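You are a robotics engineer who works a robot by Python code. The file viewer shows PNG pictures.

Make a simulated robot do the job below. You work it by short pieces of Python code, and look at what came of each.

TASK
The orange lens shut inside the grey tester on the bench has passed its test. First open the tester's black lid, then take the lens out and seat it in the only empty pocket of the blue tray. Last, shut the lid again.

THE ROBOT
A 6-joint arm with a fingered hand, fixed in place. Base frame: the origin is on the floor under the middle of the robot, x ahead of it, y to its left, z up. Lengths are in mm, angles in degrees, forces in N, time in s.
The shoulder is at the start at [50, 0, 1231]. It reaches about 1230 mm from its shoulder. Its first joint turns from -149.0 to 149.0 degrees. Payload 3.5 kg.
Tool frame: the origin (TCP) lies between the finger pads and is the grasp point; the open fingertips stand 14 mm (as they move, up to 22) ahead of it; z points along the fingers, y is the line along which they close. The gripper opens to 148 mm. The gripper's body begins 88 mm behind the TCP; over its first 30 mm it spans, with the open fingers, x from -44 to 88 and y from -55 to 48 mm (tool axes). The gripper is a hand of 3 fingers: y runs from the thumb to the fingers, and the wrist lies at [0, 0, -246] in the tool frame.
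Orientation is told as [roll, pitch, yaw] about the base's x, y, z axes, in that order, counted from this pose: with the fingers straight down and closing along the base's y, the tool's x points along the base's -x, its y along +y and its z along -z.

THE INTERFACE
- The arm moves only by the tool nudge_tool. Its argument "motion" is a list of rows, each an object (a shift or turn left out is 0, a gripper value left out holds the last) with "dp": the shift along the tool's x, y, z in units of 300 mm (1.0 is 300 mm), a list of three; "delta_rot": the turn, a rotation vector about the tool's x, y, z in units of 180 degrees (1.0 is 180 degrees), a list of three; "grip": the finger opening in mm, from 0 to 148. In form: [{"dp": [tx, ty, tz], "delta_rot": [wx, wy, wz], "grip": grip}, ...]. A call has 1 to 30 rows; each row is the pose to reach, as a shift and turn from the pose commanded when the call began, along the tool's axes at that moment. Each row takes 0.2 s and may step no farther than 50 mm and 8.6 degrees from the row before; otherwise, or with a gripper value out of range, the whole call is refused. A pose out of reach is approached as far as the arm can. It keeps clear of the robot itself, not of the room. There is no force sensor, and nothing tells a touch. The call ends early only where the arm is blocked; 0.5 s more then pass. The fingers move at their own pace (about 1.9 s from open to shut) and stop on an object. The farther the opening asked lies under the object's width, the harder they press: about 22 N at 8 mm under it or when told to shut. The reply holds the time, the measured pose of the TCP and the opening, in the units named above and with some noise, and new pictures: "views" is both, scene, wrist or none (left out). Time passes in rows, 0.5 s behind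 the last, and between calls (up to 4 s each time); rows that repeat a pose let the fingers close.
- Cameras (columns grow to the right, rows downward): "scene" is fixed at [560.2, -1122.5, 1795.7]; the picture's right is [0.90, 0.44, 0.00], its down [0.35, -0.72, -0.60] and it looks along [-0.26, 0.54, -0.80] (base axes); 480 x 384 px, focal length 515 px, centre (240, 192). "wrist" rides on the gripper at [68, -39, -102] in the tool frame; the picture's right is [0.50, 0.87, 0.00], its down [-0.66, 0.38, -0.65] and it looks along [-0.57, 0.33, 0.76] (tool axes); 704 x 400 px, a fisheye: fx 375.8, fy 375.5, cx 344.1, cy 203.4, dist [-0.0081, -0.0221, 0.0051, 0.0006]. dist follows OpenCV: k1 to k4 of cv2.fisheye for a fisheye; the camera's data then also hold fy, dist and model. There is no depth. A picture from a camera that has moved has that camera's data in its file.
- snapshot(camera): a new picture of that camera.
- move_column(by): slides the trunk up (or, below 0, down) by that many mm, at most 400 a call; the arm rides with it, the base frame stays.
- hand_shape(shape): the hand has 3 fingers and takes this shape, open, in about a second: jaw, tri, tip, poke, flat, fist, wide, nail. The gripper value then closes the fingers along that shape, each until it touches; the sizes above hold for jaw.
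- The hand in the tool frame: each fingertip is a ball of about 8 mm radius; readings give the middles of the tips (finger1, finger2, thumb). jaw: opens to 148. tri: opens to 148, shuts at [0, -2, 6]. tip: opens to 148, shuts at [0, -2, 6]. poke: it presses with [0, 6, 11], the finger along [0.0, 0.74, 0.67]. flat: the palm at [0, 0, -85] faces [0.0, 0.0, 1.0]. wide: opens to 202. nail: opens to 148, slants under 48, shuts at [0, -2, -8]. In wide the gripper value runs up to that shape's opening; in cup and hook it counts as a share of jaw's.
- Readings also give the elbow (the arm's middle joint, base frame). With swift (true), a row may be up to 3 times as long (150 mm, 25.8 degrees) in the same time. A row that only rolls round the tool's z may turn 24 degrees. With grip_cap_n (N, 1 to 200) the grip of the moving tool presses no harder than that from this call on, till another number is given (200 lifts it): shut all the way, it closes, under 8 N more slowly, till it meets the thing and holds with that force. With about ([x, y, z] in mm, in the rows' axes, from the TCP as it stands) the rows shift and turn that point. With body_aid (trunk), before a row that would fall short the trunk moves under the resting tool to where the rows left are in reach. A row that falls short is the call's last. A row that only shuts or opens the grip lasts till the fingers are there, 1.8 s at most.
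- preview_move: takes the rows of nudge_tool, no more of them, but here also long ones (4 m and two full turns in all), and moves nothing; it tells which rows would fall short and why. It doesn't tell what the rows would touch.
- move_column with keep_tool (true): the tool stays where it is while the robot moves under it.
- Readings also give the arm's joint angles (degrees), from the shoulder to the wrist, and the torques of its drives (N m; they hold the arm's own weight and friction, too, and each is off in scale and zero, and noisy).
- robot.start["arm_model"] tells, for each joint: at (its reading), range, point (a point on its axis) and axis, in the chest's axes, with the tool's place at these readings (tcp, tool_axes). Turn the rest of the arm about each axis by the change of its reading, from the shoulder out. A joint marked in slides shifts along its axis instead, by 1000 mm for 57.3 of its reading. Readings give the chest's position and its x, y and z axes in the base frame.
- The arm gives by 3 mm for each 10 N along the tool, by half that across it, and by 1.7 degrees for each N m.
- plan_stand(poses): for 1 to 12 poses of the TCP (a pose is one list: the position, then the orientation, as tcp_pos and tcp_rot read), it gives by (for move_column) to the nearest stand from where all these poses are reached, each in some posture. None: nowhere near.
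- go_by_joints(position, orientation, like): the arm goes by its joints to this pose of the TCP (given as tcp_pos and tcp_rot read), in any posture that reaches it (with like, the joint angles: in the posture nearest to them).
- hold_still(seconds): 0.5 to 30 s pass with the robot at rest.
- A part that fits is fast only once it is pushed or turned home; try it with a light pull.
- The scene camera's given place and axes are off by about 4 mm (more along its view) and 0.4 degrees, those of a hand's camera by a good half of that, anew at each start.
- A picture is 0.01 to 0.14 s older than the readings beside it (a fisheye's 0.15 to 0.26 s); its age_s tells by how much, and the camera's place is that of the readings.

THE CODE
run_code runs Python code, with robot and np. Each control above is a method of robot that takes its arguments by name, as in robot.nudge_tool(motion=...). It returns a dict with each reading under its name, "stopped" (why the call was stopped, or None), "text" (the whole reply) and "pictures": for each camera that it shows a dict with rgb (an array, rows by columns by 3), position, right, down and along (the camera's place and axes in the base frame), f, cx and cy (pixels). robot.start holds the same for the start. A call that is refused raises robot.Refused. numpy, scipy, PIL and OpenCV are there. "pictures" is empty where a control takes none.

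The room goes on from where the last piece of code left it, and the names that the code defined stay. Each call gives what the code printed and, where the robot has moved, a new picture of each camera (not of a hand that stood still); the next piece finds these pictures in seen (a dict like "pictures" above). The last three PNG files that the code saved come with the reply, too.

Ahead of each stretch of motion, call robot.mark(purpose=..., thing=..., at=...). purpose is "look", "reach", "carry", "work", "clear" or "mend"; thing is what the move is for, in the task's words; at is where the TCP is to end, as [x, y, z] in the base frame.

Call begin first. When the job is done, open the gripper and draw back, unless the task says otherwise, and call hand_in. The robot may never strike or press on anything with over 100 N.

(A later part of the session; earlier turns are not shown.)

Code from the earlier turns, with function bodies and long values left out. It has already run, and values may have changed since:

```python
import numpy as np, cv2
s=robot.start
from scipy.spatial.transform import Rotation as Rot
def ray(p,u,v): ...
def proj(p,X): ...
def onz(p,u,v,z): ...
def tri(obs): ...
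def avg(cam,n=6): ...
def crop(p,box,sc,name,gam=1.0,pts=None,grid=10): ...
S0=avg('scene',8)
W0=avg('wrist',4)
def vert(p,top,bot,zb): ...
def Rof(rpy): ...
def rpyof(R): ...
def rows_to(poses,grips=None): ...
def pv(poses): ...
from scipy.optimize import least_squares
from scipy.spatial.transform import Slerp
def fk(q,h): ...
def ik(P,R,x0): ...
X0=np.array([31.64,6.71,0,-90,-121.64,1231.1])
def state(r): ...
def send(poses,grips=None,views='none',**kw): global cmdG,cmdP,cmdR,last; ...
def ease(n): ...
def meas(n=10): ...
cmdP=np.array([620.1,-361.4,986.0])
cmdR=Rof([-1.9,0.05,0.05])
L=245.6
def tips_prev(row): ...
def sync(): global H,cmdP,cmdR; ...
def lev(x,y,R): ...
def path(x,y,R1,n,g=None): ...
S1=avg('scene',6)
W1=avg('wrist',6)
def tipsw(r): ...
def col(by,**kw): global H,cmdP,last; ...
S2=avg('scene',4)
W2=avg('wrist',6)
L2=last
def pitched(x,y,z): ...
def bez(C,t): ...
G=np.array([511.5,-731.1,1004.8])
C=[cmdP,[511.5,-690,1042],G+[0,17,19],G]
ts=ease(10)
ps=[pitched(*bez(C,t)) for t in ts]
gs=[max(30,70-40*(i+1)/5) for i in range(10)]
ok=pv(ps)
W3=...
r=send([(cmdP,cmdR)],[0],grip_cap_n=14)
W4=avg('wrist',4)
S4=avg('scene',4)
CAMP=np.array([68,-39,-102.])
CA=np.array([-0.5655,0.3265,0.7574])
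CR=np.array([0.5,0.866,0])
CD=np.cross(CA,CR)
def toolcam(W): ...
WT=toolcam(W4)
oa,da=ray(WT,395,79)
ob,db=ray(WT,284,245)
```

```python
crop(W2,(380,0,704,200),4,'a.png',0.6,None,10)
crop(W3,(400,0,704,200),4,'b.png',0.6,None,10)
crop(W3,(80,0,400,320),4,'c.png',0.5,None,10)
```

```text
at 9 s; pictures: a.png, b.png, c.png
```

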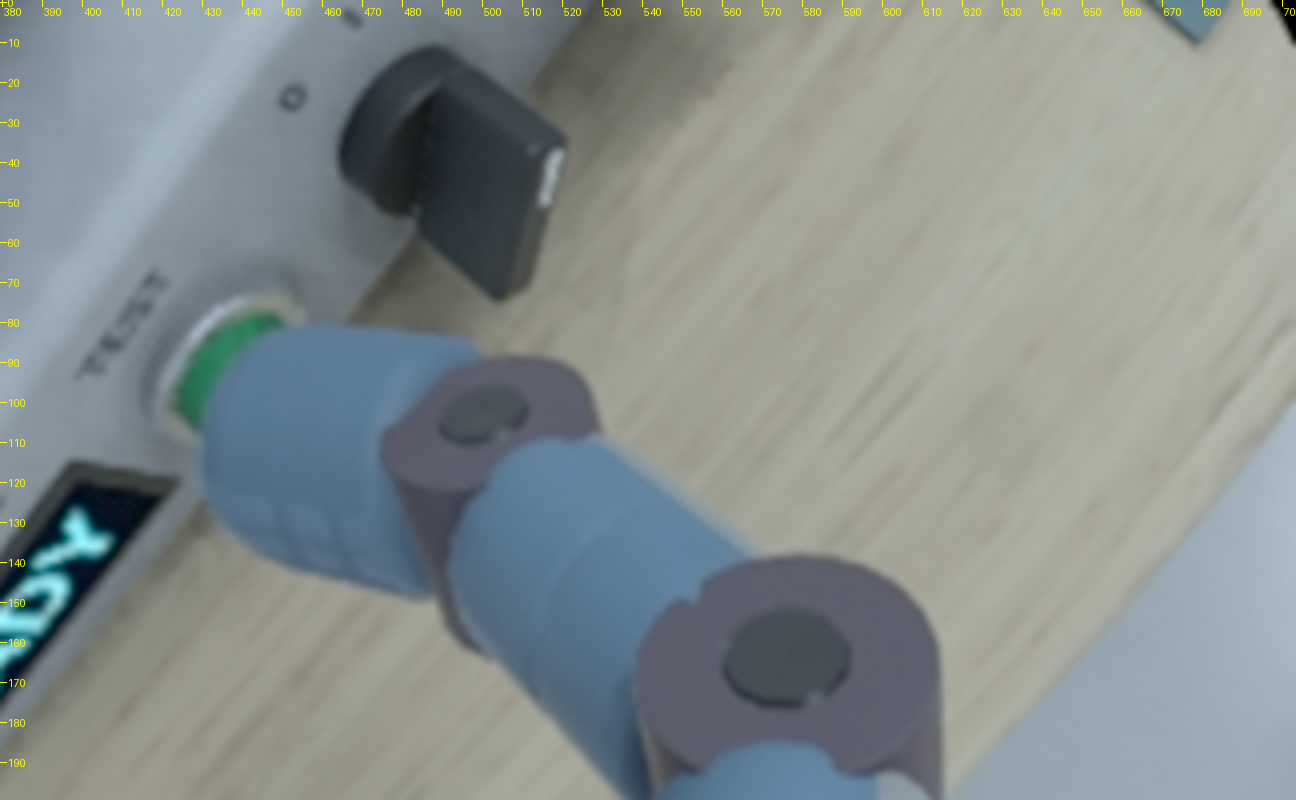

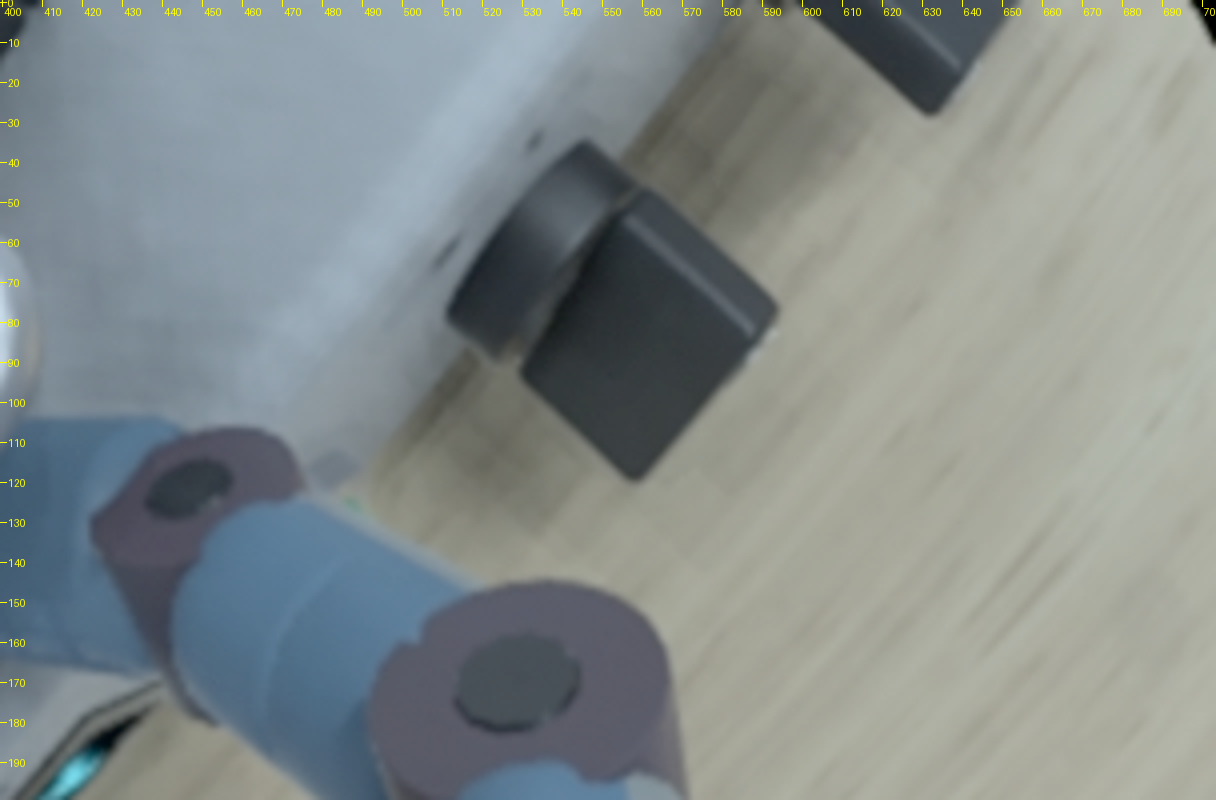

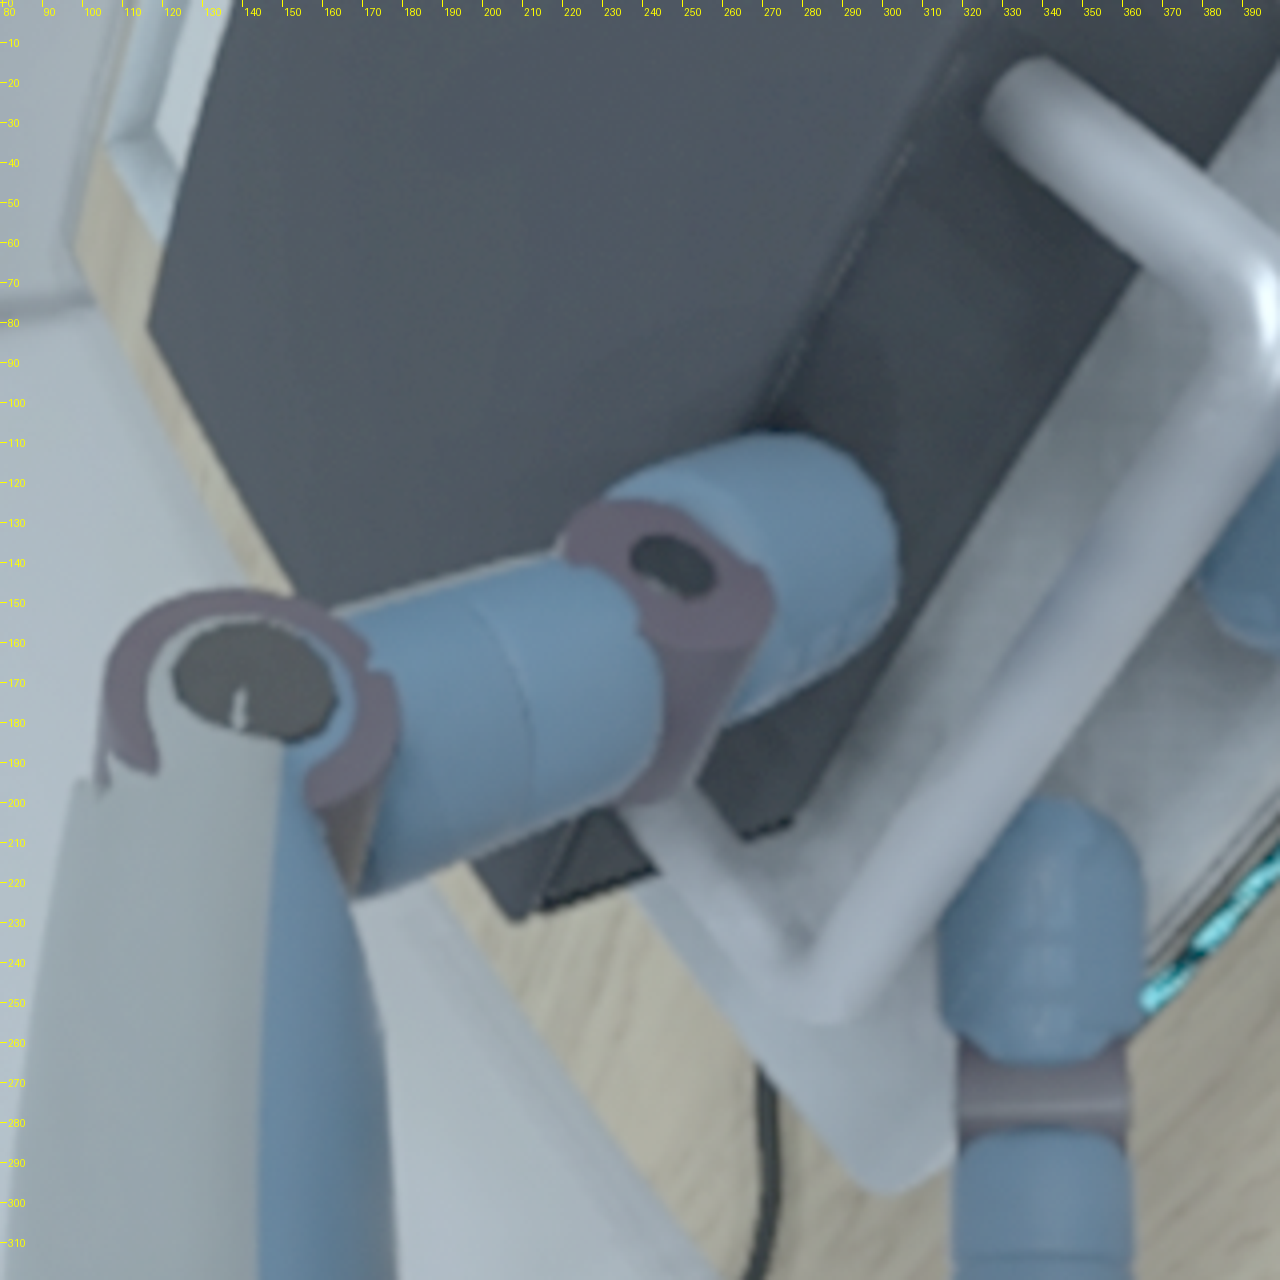

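```python
T0=tipsw(s)
crop(S0,(390,130,480,220),10,'a.png',0.6,[proj(S0,t) for t in T0],5)
crop(S2,(290,215,380,285),10,'b.png',0.6,[proj(S2,t) for t in tipsw(L2)],5)
crop(W2,(130,200,450,400),4,'c.png',0.6,None,10)
```

```text
at 9 s; pictures: a.png, b.png, c.png
```

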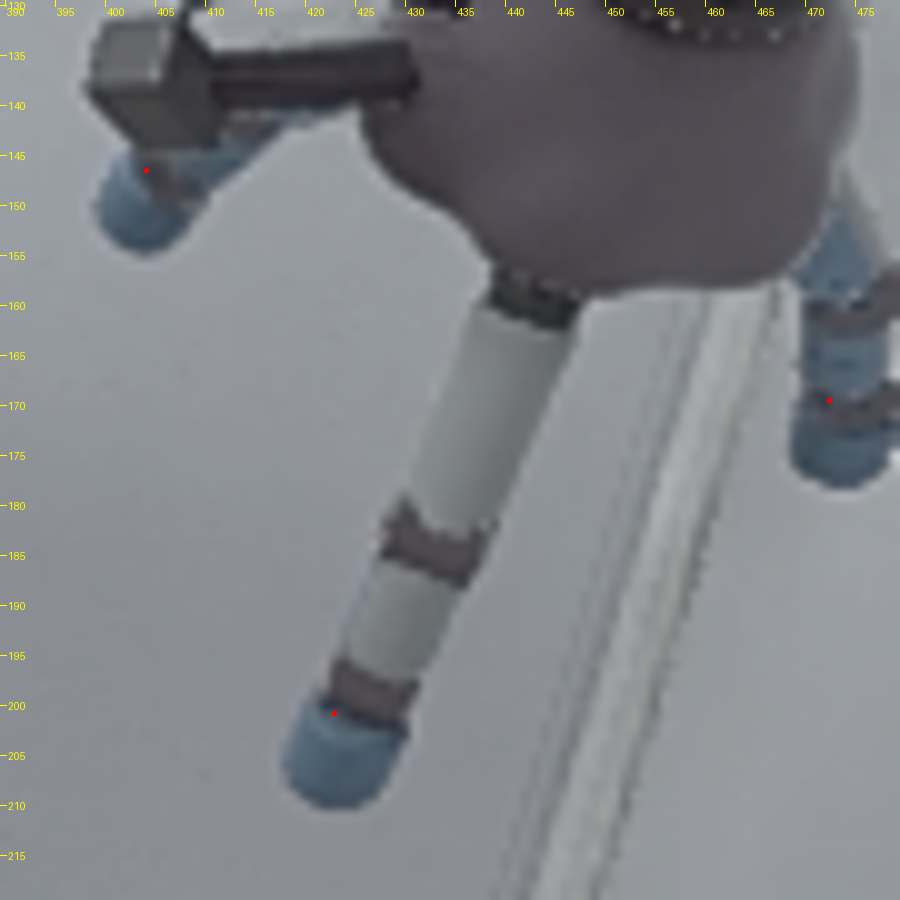

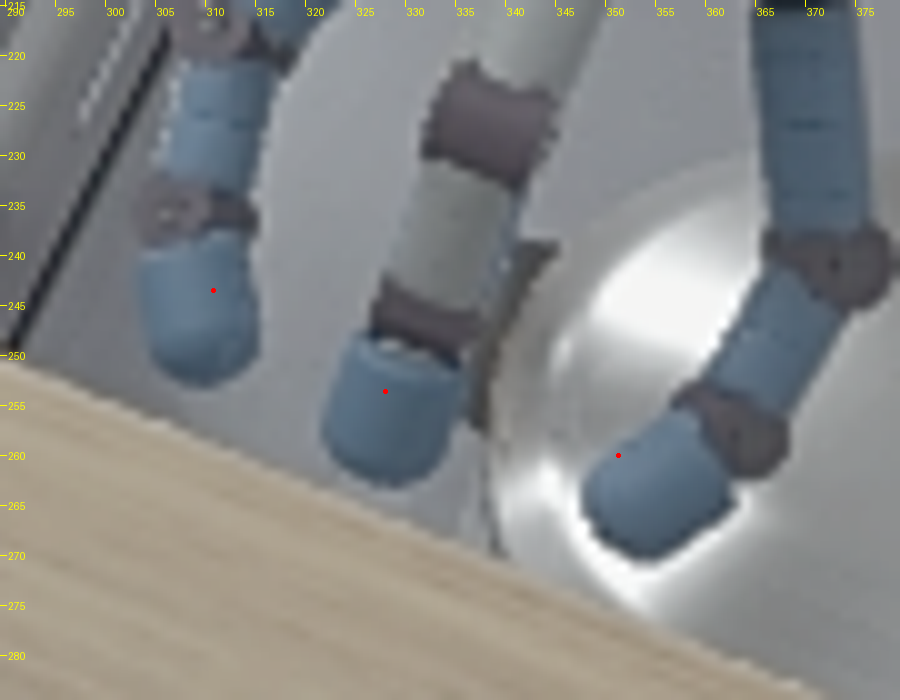

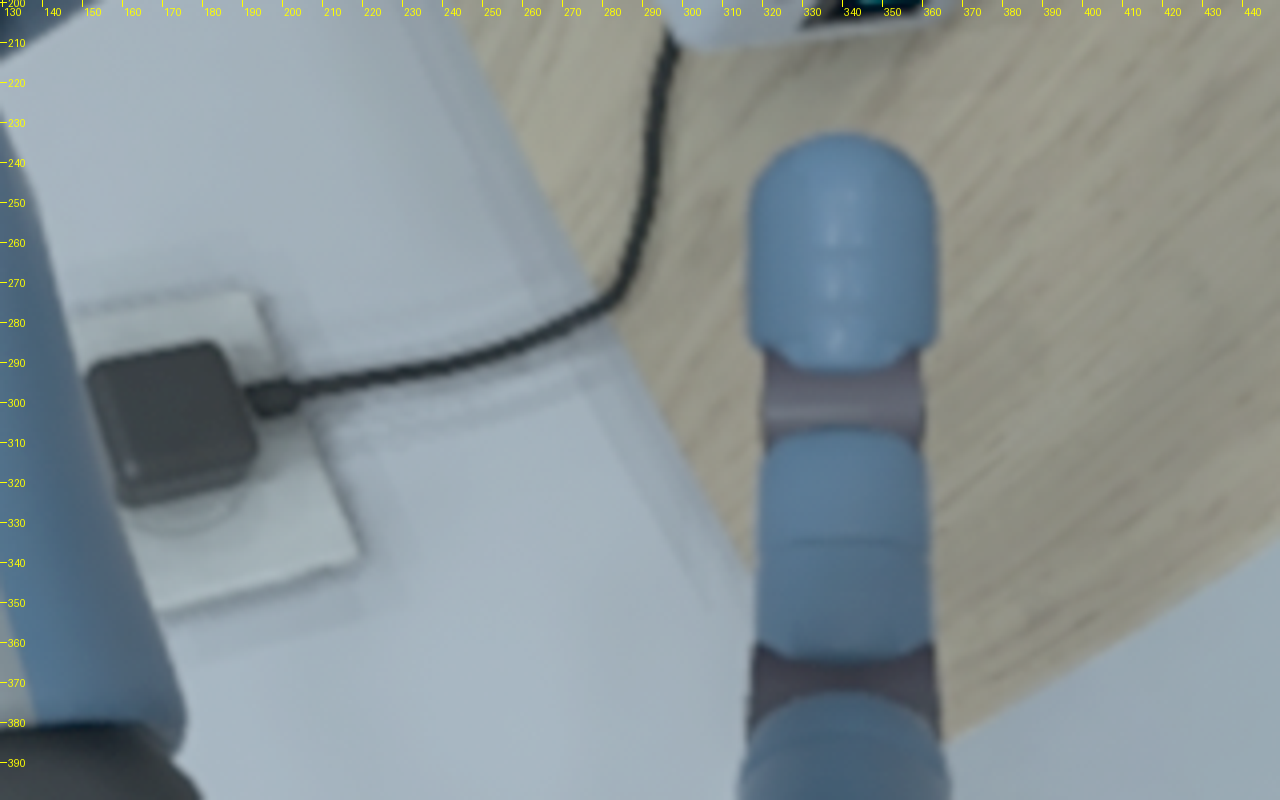

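```python
def campose(P,R,mount):
    M=Rot.from_rotvec(np.radians(mount[3:])).as_matrix()
    p={k:W0[k] for k in ('f','fy','cx','cy','dist','model')}
    p.update(position=P+R@(CAMP+mount[:3]),right=R@M@CR,down=R@M@CD,along=R@M@CA);return p
def scenecam(e):
    M=Rot.from_rotvec(np.radians(e[3:])).as_matrix()
    p={k:S0[k] for k in ('f','cx','cy')}
    p.update(position=S0['position']+e[:3],right=M@S0['right'],down=M@S0['down'],along=M@S0['along']);return p
VIEWS={'0':([624.2,-353.9,985.5],[-0.03,0,0]),'1':([505.3,-659.9,1089.8],[-55,-.07,.07]),'2':([505,-659.9,1048.1],[-54.95,-.05,.08]),'3':([511.5,-731.1,1005.2],[-41.55,.05,-.05])}
OBS={'hL':{'S':(295,290.8),'1':(408.5,41),'2':(358.5,20.5),'3':(395,79)},
'hR':{'S':(337.8,309),'1':(341,139.5),'2':(289,137),'3':(284,245)},
'rootL':{'1':(384,16),'3':(336,24)},
'lidFR':{'S':(344.6,327.5),'1':(294,133.5),'3':(207.5,230)},
'lidBR':{'1':(239,50),'3':(116.5,80.5)},
'bodyFR':{'S':(369,328.5),'1':(345,205),'2':(304,209.5),'3':(301,295)},
'zero':{'1':(485,44),'2':(452.5,24),'3':(511,62.5)},
'one':{'1':(497.5,28),'2':(467.5,3.5),'3':(533,34.5)},
'knobB':{'1':(525.5,88),'2':(504,74.5),'3':(558,119.5)},
'knobT':{'S':(279.5,280.7),'1':(541.5,55.5),'2':(521,34.5),'3':(594,76.5)},
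'mat':{'S':(246.5,251.3),'1':(676.5,33),'2':(679,10.5)},
'screw':{'S':(239.8,252.8),'1':(673,14.5)},
'bench':{'S':(466.5,324),'1':(376,379)},
'disp':{'1':(367,202.5),'2':(329.5,206.5)}}
TIPS=[('0',81.9,[(403.8,149.8),(473.7,173.2),(423,204.8)],[(559,67),(341,307),(119,71)]),
('1',42.7,[(312,234.3),(358.5,252.7),(331.3,243)],[(460,111),(340.2,255.5),(220,115)]),
('2',42.7,[(309.5,247),(353.8,264.3),(328,256.7)],None)]
DIRS=np.array([[.866,.5,0],[-.866,.5,0],[0,-1,0]])
def BA(verbose=True):
    global mount,sce,PTS,VP,SC
    vk=list(VIEWS);pk=list(OBS)
    def unpack(x):
        mount=x[:6];sce=x[6:12];tp=x[12:14];V={}
        for i,k in enumerate(vk):
            e=x[14+6*i:20+6*i];V[k]=(np.array(VIEWS[k][0])+e[:3],Rot.from_rotvec(np.radians(e[3:])).as_matrix()@Rof(VIEWS[k][1]))
        return mount,sce,tp,V,dict(zip(pk,x[14+6*len(vk):].reshape(-1,3)))
    def f(x,rep=False):
        mount,sce,tp,V,PT=unpack(x);C={k:campose(*V[k],mount) for k in vk};C['S']=scenecam(sce)
        r=[mount[:3]/2,mount[3:]/.25,sce[:3]/4,sce[3:]/.4,tp/5]
        for i in range(len(vk)):
            e=x[14+6*i:20+6*i];r+=[e[:3]/.5,e[3:]/.1]
        for k in pk:
            es=[proj(C[c],PT[k])-uv for c,uv in OBS[k].items()]
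            r+=[e/(0.5 if c=='S' else 1.0) for e,c in zip(es,OBS[k])]
            if rep: print(k,PT[k],np.round(np.array(es).ravel(),1))
        for k,rr,su,wu in TIPS:
            T=V[k][0]+(DIRS*(rr+tp[0])+[0,0,6+tp[1]])@V[k][1].T
            a=np.array([proj(C['S'],t) for t in T])-su;r.append(a.ravel()/.7)
            if rep: print('tips',k,a.ravel())
            if wu is not None:
                a=np.array([proj(C[k],t) for t in T])-wu;r.append(a.ravel()/3)
                if rep: print('   w',a.ravel())
        return np.concatenate(r)
    C={k:campose(np.array(v[0]),Rof(v[1]),np.zeros(6)) for k,v in VIEWS.items()};C['S']=S0
    x0=np.r_[np.zeros(14+6*len(vk)),np.concatenate([tri([(C[c],*uv) for c,uv in OBS[k].items()])[0] for k in pk])]
    o=least_squares(f,x0,loss='soft_l1');mount,sce,tp,VP,PTS=unpack(o.x);SC=scenecam(sce)
    sd=np.sqrt(np.diag(np.linalg.inv(o.jac.T@o.jac)))
    if verbose: f(o.x,True)
    print('mount',np.round(mount,2).tolist(),'scene',np.round(sce,2).tolist(),'tip',tp,'cost',o.cost);print('sd',np.round(sd[:14],2).tolist(),sd[14+6*len(vk):][:6])
BA()
for k in ('hL','hR'): print(VP['3'][1].T@(PTS[k]-VP['3'][0]))
```

```text
hL [ 471.5 -733.2 1008.9] [-0.6  0.2  0.2 -0.1 -0.4 -0.2  0.1  0.5]
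hR [ 547.8 -732.2 1009.8] [ 0.  -0.   0.4  0.4 -0.2 -0.2 -0.1 -0.1]
rootL [ 470.  -761.9 1007.1] [-0.4  0.2  0.2 -0.1]
lidFR [ 568.9 -761.9 1020.5] [ 0.6 -0.2  0.1 -0.1 -0.  -0.4]
lidBR [ 571.6 -884.9 1018.2] [-0.1 -0.1  0.1  0.1]
bodyFR [ 605.9 -723.5  971.3] [-0.   0.   0.6  0.1  0.  -0.1 -0.5  0.1]
zero [ 448.3 -720.   961.4] [-0.6  0.6  0.1 -0.   0.3 -0.3]
one [ 434.1 -720.1  961.2] [-0.1 -0.1 -0.2  0.8  0.3 -0.4]
knobB [ 454.4 -693.6  926.3] [-0.2  0.2 -0.1  0.1  0.2 -0.2]
knobT [ 429.  -693.4  941.7] [-1.3 -0.2  0.1 -0.3 -0.1  0.4 -0.2  0.3]
mat [ 339.1 -640.5  899.6] [ 0.   0.  -0.2  0.   0.1 -0. ]
screw [ 328.7 -650.   900.4] [ 0.   0.   0.1 -0.1]
bench [ 768.5 -599.9  896. ] [ 0.  -0.   0.  -0.1]
disp [ 603.4 -722.   949.5] [ 0.   0.1 -0.  -0.1]
tips 0 [-0.3 -0.3  0.2 -0.2  0.1  0.7]
   w [ 2.4  0.8  0.7 -2.1 -0.  -0.1]
tips 1 [ 0.8 -0.1 -0.5 -0.7  0.5  0.5]
   w [ 0.2  0.9  0.7 -1.  -1.4 -1.6]
tips 2 [ 0.5 -0.1 -0.3  0.1  0.   0.4]
mount [-1.02, 2.53, 0.99, -0.06, -0.1, 0.25] scene [1.07, -0.33, 2.3, 0.27, 0.18, 0.11] tip [2.9 0.1] cost 11.856238591609344
sd [0.79, 0.75, 1.68, 0.21, 0.21, 0.25, 2.83, 2.78, 4.0, 0.19, 0.21, 0.16, 0.54, 1.7] [0.8 1.4 1.5 0.8 1.4 1.4]
[39.5 -4.2 -1.4]
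[-36.9  -4.   -2.8]
at 9 s; pictures: none, as the robot has not moved
```

```python
for z in [971.5,979,986]:
    print(z,[onz(SC,u,v,z) for u,v in [(238.8,376.3),(234.5,374),(238.3,363.6),(243.2,366),(234,370.3),(239.8,372.6),(245.8,371.5)]])
print('lid top',[onz(SC,u,v,1020.3) for u,v in [(276.5,297.5),(344.6,327.5),(245.5,361.5)]])
HY,HZ=-884.5,978.5
BAR=np.array([511.5,-732.7,1009.3]); boff=cmdR.T@(BAR-cmdP); print(boff)
RAD=np.hypot(BAR[1]-HY,BAR[2]-HZ);A0=np.degrees(np.arctan2(BAR[2]-HZ,BAR[1]-HY));print(RAD,A0)
def barat(a): return np.array([BAR[0],HY+RAD*np.cos(np.radians(A0+a)),HZ+RAD*np.sin(np.radians(A0+a))])
def hold(B,off):
    P=B.copy()
    for i in range(12):
        _,R=pitched(*P);P=B-R@off
    return pitched(*P)
for a in range(0,121,10):
    P,R=hold(barat(a),boff);print(a,P,rpyof(R)[0].round(1),ik(P,R,X0))
for z in [1100,1200,1300,1400]:
    print('shelf',z,onz(SC,0,302,z),onz(SC,157,383,z))
crop(W1,(150,0,300,120),7,'a.png',0.8)
```

```text
971.5 [array([ 444.7, -890.5,  971.5]), array([ 437. , -890.2,  971.5]), array([ 435.1, -872.7,  971.5]), array([ 443.9, -872.8,  971.5]), array([ 433.7, -885.4,  971.5]), array([ 443.6, -884.6,  971.5]), array([ 451.4, -878.8,  971.5])]
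979 [array([ 445.8, -892.6,  979. ]), array([ 438.1, -892.4,  979. ]), array([ 436.3, -875. ,  979. ]), array([ 445., -875.,  979.]), array([ 434.8, -887.5,  979. ]), array([ 444.7, -886.7,  979. ]), array([ 452.4, -881. ,  979. ])]
986 [array([ 446.8, -894.6,  986. ]), array([ 439.2, -894.3,  986. ]), array([ 437.3, -877.1,  986. ]), array([ 445.9, -877.1,  986. ]), array([ 435.9, -889.5,  986. ]), array([ 445.7, -888.7,  986. ]), array([ 453.4, -883.1,  986. ])]
lid top [array([ 450.9, -762.6, 1020.3]), array([ 568.2, -762.5, 1020.3]), array([ 451. , -879.9, 1020.3])]
[ 0.  -4.2 -2.3]
154.89312444392095 11.46953033286689
0 [ 511.5 -731.1 1004.8] -41.7 [  50.9    8.4  -29.3  -58.9 -132.6 1188.3]
10 [ 511.5 -739.4 1030.5] -50.0 [  50.1    8.   -37.4  -54.  -127.5 1188.3]
20 [ 511.5 -752.  1054.6] -57.0 [  49.8    7.9  -44.8  -50.2 -122.8 1188.3]
30 [ 511.5 -768.6 1076.3] -62.9 [  50.     8.   -51.4  -47.  -118.5 1188.3]
40 [ 511.5 -788.5 1094.9] -67.7 [  50.6    8.2  -57.1  -44.4 -114.8 1188.3]
50 [ 511.5 -811.4 1109.9] -71.4 [  51.4    8.6  -61.6  -42.2 -111.8 1188.3]
60 [ 511.5 -836.3 1120.7] -74.0 [  52.4    9.1  -64.8  -40.3 -109.7 1188.2]
70 [ 511.5 -862.7 1127.1] -75.6 [  53.6    9.6  -66.6  -38.8 -108.7 1188.2]
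80 [ 511.5 -889.7 1128.7] -76.0 [  54.7   10.3  -66.6  -37.7 -108.9 1188.2]
90 [ 511.5 -916.5 1125.7] -75.2 [  55.8   10.9  -64.9  -36.9 -110.6 1188.2]
100 [ 511.5 -942.2 1118. ] -73.4 [  56.9   11.6  -61.3  -36.6 -113.7 1188.2]
110 [ 511.5 -966.1 1105.9] -70.4 [  57.9   12.2  -56.2  -37.1 -118.1 1188.3]
120 [ 511.5 -987.5 1089.8] -66.4 [  58.8   12.9  -49.8  -38.4 -123.5 1188.3]
shelf 1100 [ 101.4 -983.8 1100. ] [ 369.2 -982.2 1100. ]
shelf 1200 [  167.3 -1003.8  1200. ] [  396.7 -1002.3  1200. ]
shelf 1300 [  233.2 -1023.7  1300. ] [  424.2 -1022.5  1300. ]
shelf 1400 [  299.1 -1043.6  1400. ] [  451.7 -1042.6  1400. ]
at 9 s; pictures: a.png
```

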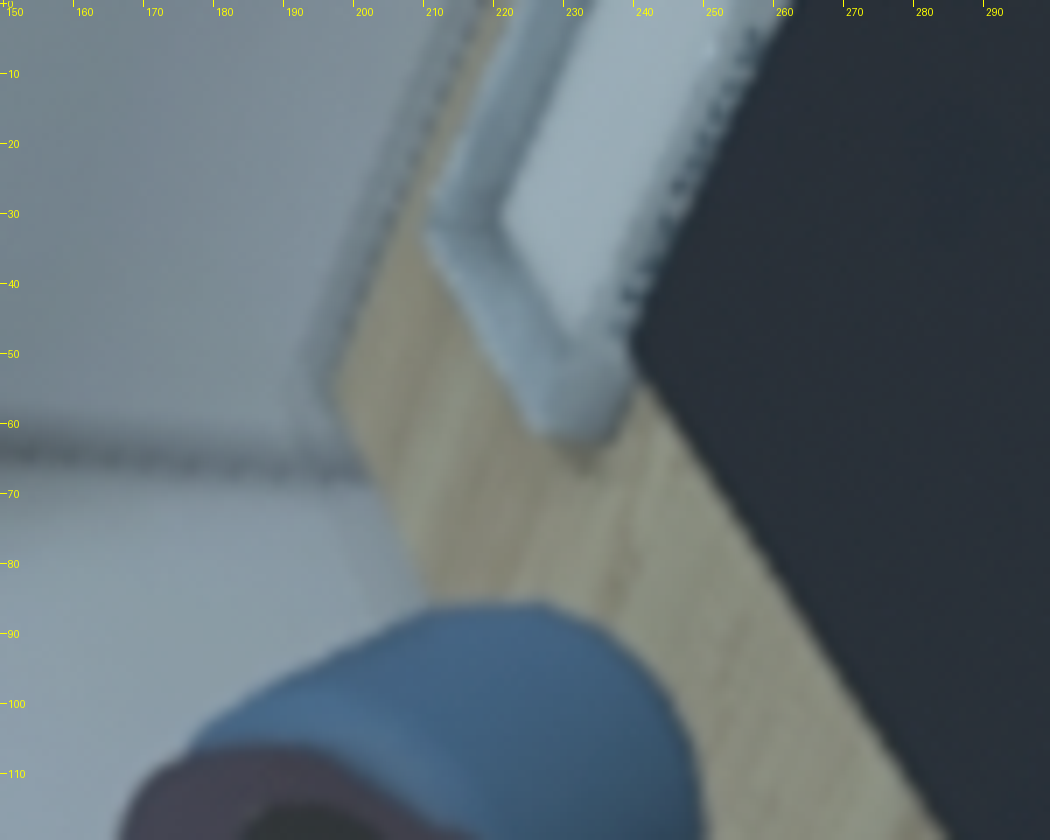

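```python
HY,HZ=-883.5,978.5
RAD=np.hypot(BAR[1]-HY,BAR[2]-HZ);A0=np.degrees(np.arctan2(BAR[2]-HZ,BAR[1]-HY))
ps=[hold(barat(90*t),boff) for t in ease(20)]
ok=pv(ps);print(ok)
if ok.startswith('every'):
    robot.mark(purpose='work',thing="open the tester's black lid",at=list(map(float,ps[-1][0])))
    r=send(ps,[0]*len(ps)); print(r['fingertips'],r['joint torques'])
    S5=avg('scene',4); W5=avg('wrist',4); L5=r
    crop(S5,(220,250,380,384),7,'a.png',0.6)
```

```text
every row is in reach
t 13.5 tcp [511.4, -915.4, 1125.1] [-74.8, 0.1, 0.1] w 0.7 q [55.8, 0.0, 10.9, 10.9, -64.2, -37.0, -111.2] chest [-1.3, -0.8, 1189.5] stopped None
err [-0.1  0.   0.4] [0.2 0.1 0.1]
[[6.3, 1.8, 5.2], [-5.8, 1.6, 4.4], [-0.4, -7.0, 4.7]] [-0.6, 0.02, -0.02, 0.23, 0.31, 0.15, -0.06]
at 13 s; pictures: scene, wrist, a.png
```

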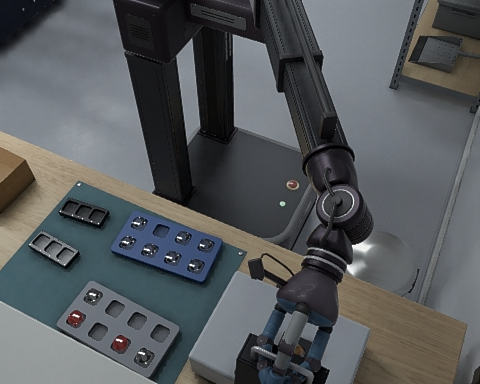

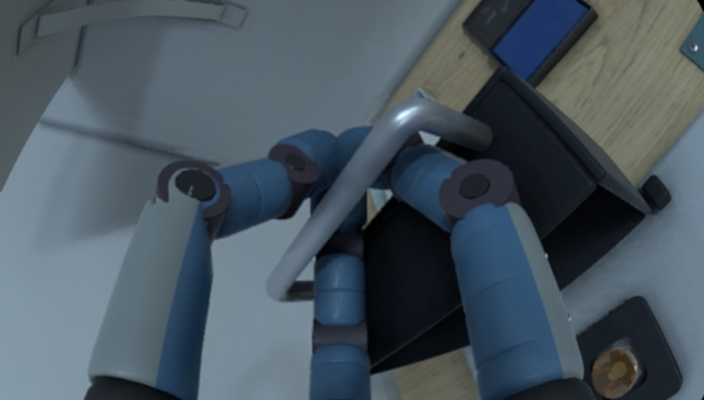

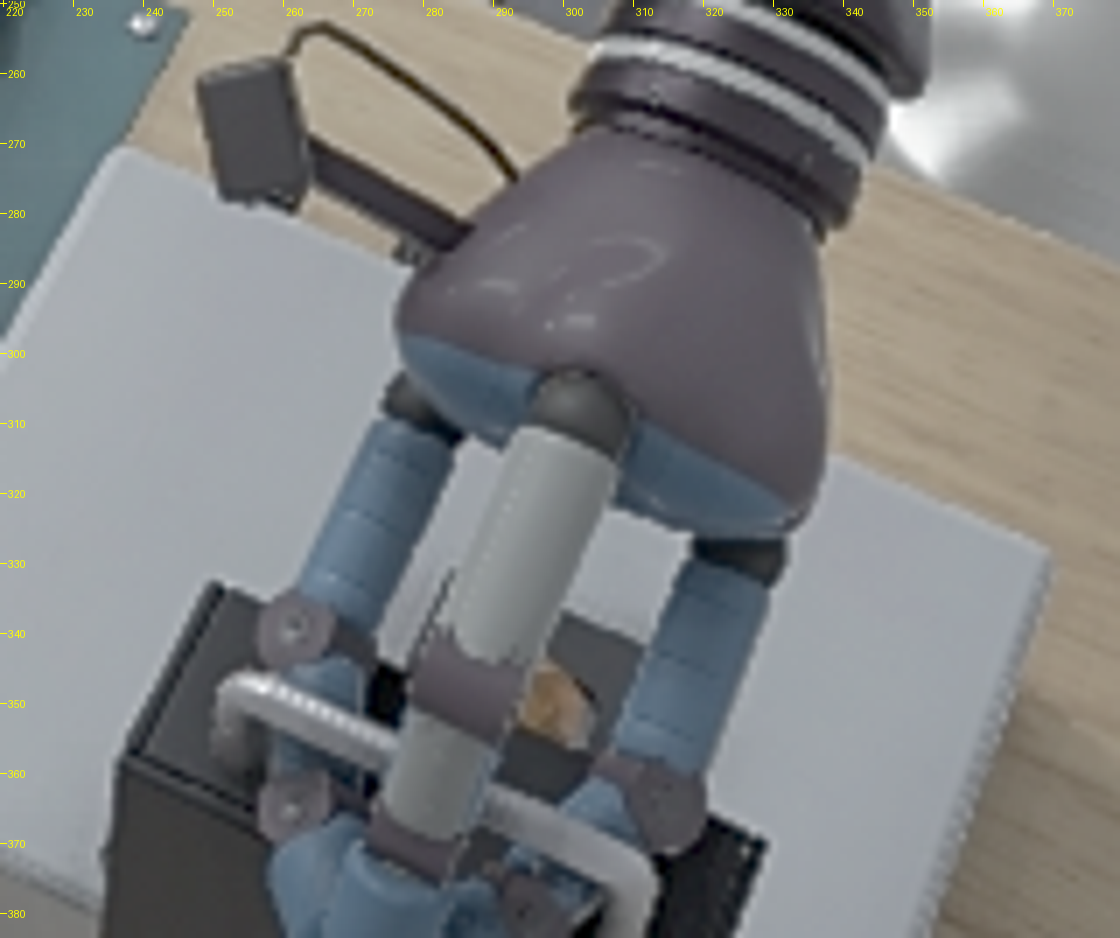

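```python
def wcam(r):
    P=(np.array(r['tcp_pos'])+cmdP)/2; R=Slerp([0,1],Rot.from_matrix([Rof(r['tcp_rot']),cmdR]))(0.5).as_matrix()
    return campose(P,R,mount),P,R
C5,P5,R5=wcam(L5)
X,e=tri([(SC,252.5,348),(C5,406,117)]);print(X,e,R5.T@(X-P5),np.degrees(np.arctan2(X[2]-HZ,X[1]-HY))-A0,np.hypot(X[2]-HZ,X[1]-HY))
def onx(p,u,v,x):
    o,d=ray(p,u,v);return o+d*(x-o[0])/d[0]
X=onx(C5,277,290,547.8);print(X,R5.T@(X-P5),np.degrees(np.arctan2(X[2]-HZ,X[1]-HY))-A0)
for u,v in [(250,332.7),(235.5,357.5)]: print(onx(SC,u,v,451))
print('lens',tri([(SC,298.5,350),(C5,617,371)]))
crop(W5,(560,160,704,400),5,'a.png',0.6)
crop(W5,(250,50,680,400),3,'b.png',0.5,None,20)
```

```text
[ 470.1 -894.6 1134.9] [2.5 2.5] [ 41.4  -4.2 -22.7] 82.51519060182201 156.7851969265241
[ 547.8 -892.5 1135.4] [-36.4  -4.3 -24.9] 81.72431982213922
[ 451.  -866.9 1104.4]
[ 451.  -912.3 1120.8]
lens (array([ 511.6, -819.9,  988.9]), array([4.7, 4.7]))
at 13 s; pictures: a.png, b.png
```

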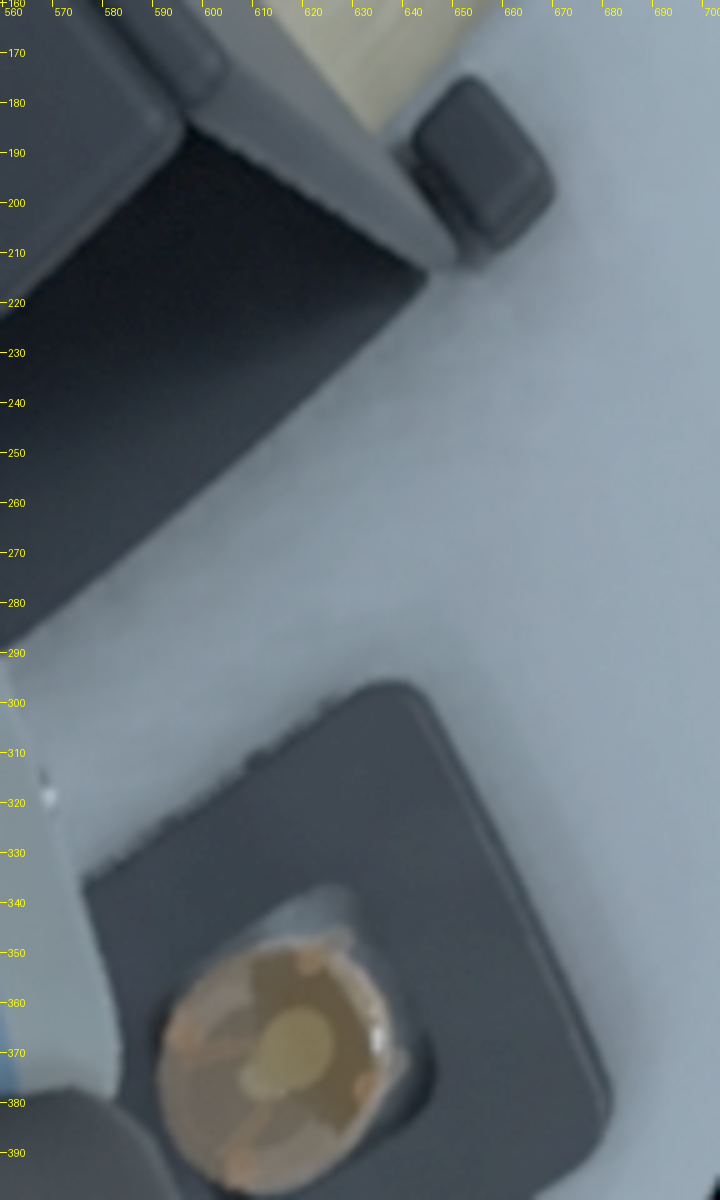

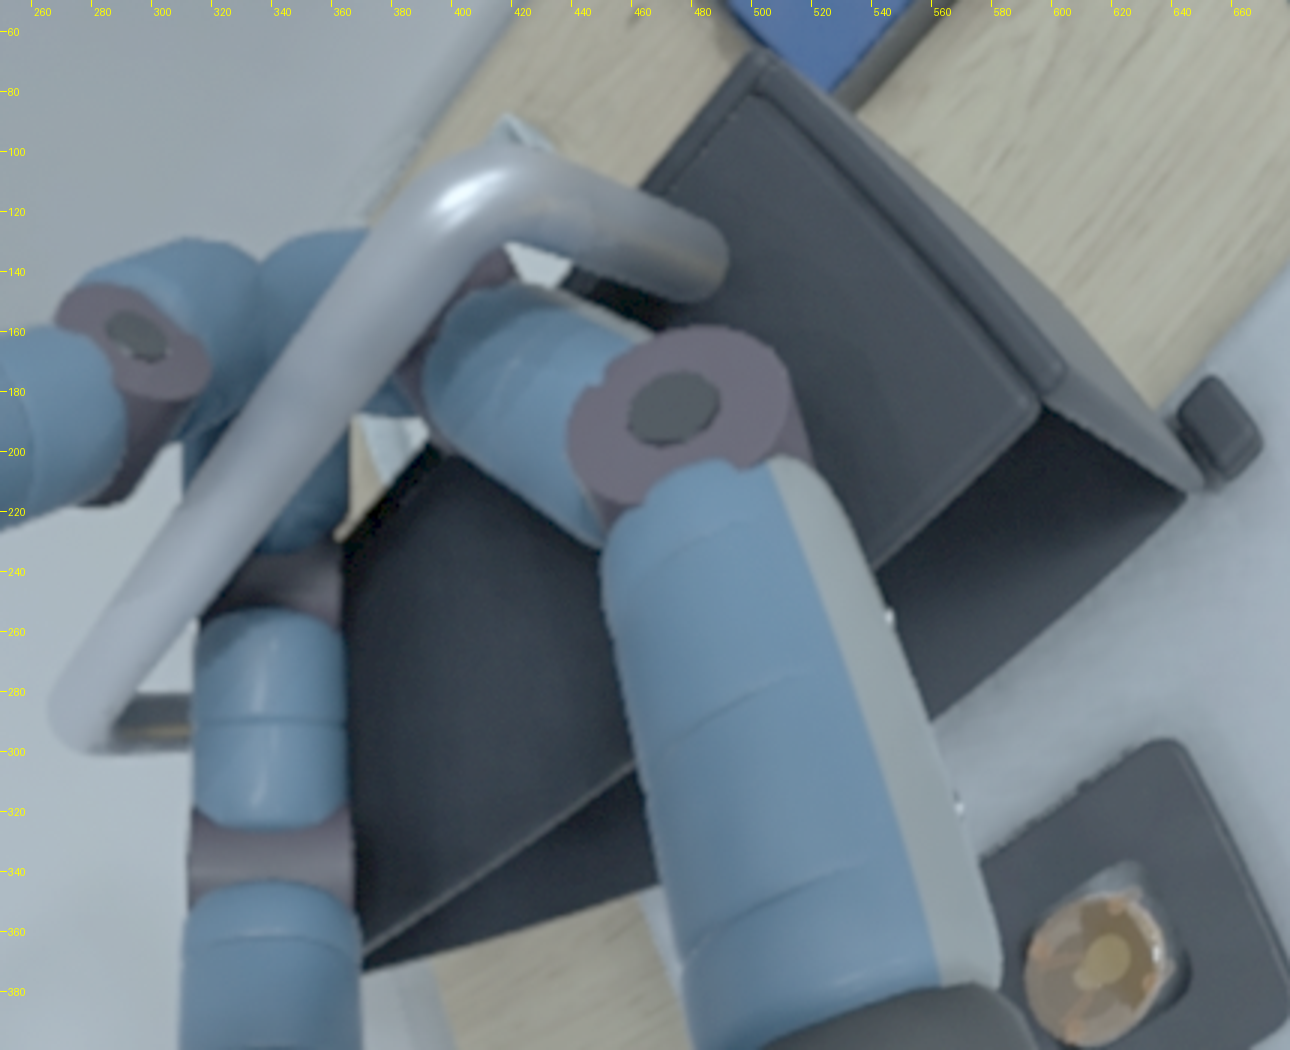

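```python
S6=avg('scene',4); W6=avg('wrist',4)
print(W6['position'],W5['position'],np.abs(W6['rgb'].astype(int)-W5['rgb']).mean())
crop(W6,(250,50,680,400),3,'b.png',0.5,None,20)
crop(W6,(0,0,400,260),3,'a.png',0.6,None,20)
```

```text
[ 443.2 -827.3 1190. ] [ 443.2 -827.3 1190. ] 0.5513020833333333
at 13 s; pictures: b.png, a.png
```

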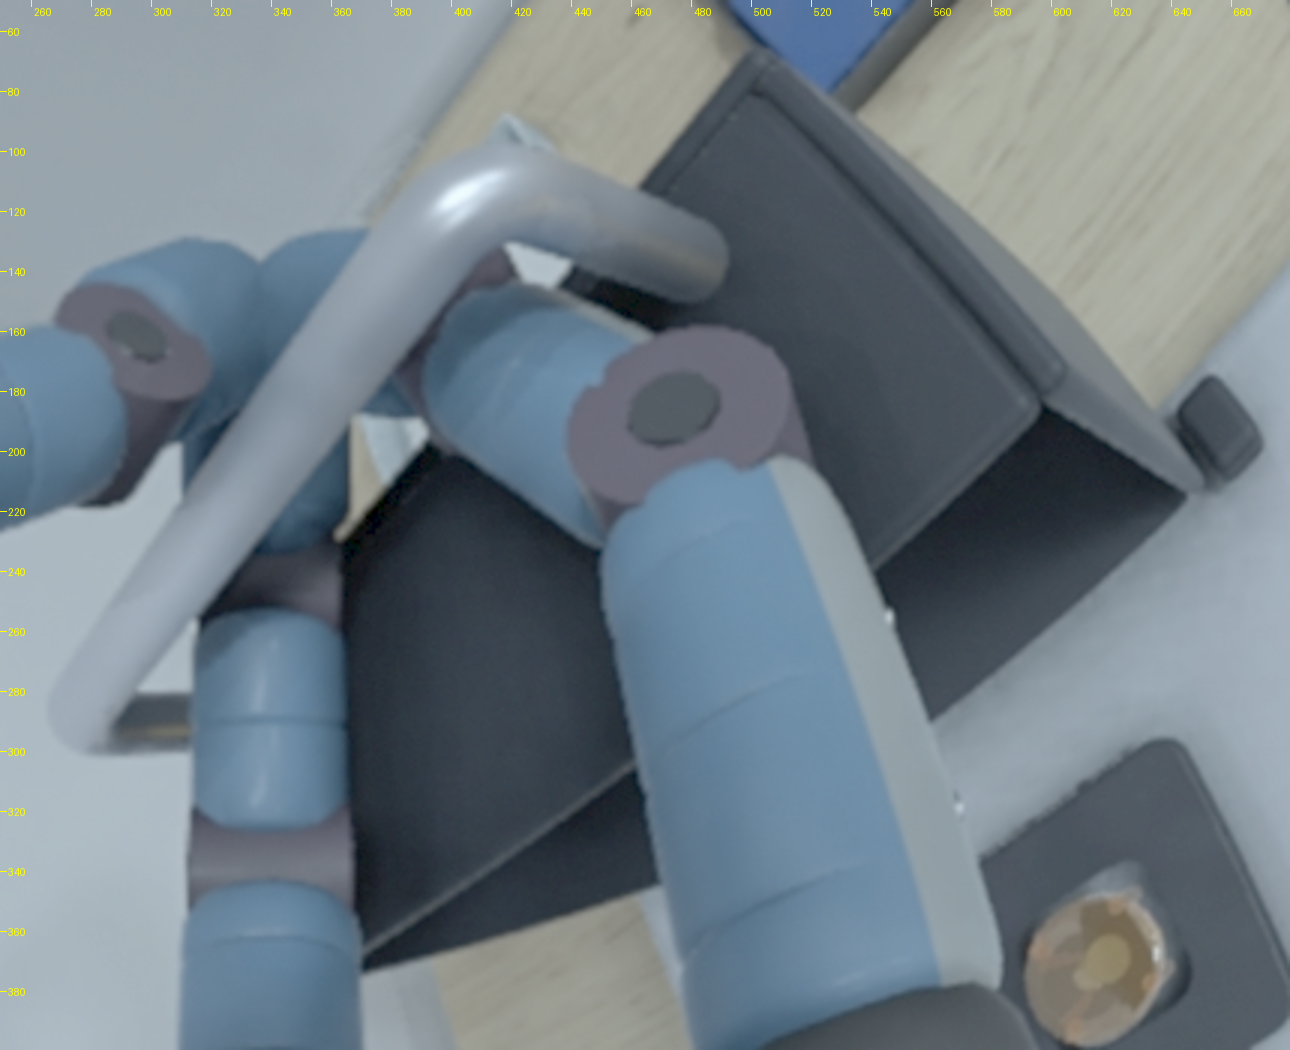

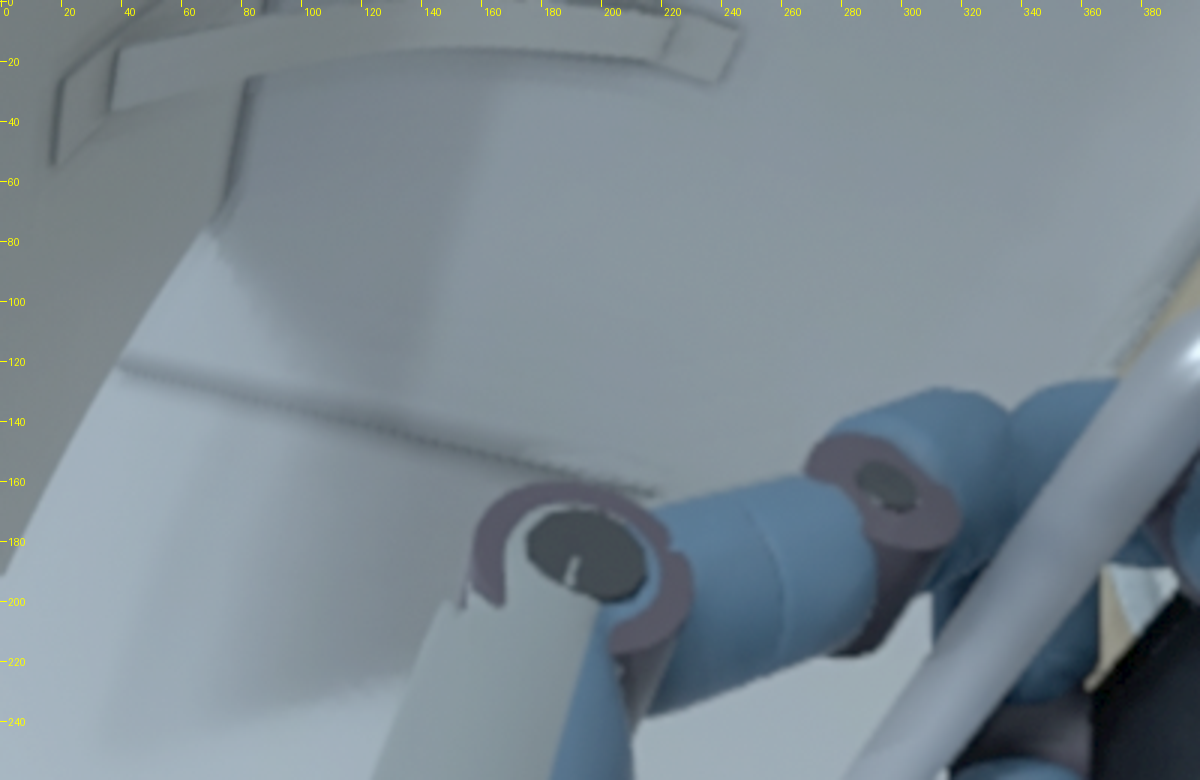

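```python
RAD=156.0
o0=cmdR.T@(barat(82)-cmdP);print(o0);o1=np.array([0,0,-22.])
ps=[hold(barat(82+14*t),o0*(1-t)+o1*t) for t in ease(6)]
print(np.array([p for p,_ in ps]));ok=pv(ps);print(ok)
if ok.startswith('every'):
    robot.mark(purpose='work',thing="open the tester's black lid",at=list(map(float,ps[-1][0])))
    r=send(ps,[0]*len(ps)); print(r['fingertips'],r['joint torques'])
    S7=avg('scene',4); W7=avg('wrist',4); L7=r; C7,P7,R7=wcam(r)
    crop(S7,(220,250,380,384),7,'a.png',0.6);crop(W7,(250,50,704,400),3,'b.png',0.5,None,20)
```

```text
[  0.   -3.4 -24. ]
[[ 511.5 -919.4 1124.8]
 [ 511.5 -926.  1124.7]
 [ 511.5 -933.8 1124.2]
 [ 511.5 -941.6 1123.2]
 [ 511.5 -947.9 1122.1]
 [ 511.5 -951.7 1121.2]]
every row is in reach
t 15.0 tcp [512.4, -949.8, 1121.0] [-74.2, -0.2, 0.3] w 0.6 q [57.2, 0.0, 11.8, 11.8, -62.5, -35.7, -112.7] chest [0.5, 0.7, 1187.7] stopped None
err [ 0.9  1.9 -0.2] [-0.  -0.2  0.3]
[[5.5, 2.6, 4.7], [-5.3, 3.0, 5.0], [-0.1, -5.6, 5.0]] [-1.33, 0.05, 0.67, 0.66, 0.26, 0.26, 0.03]
at 15 s; pictures: scene, wrist, a.png, b.png
```

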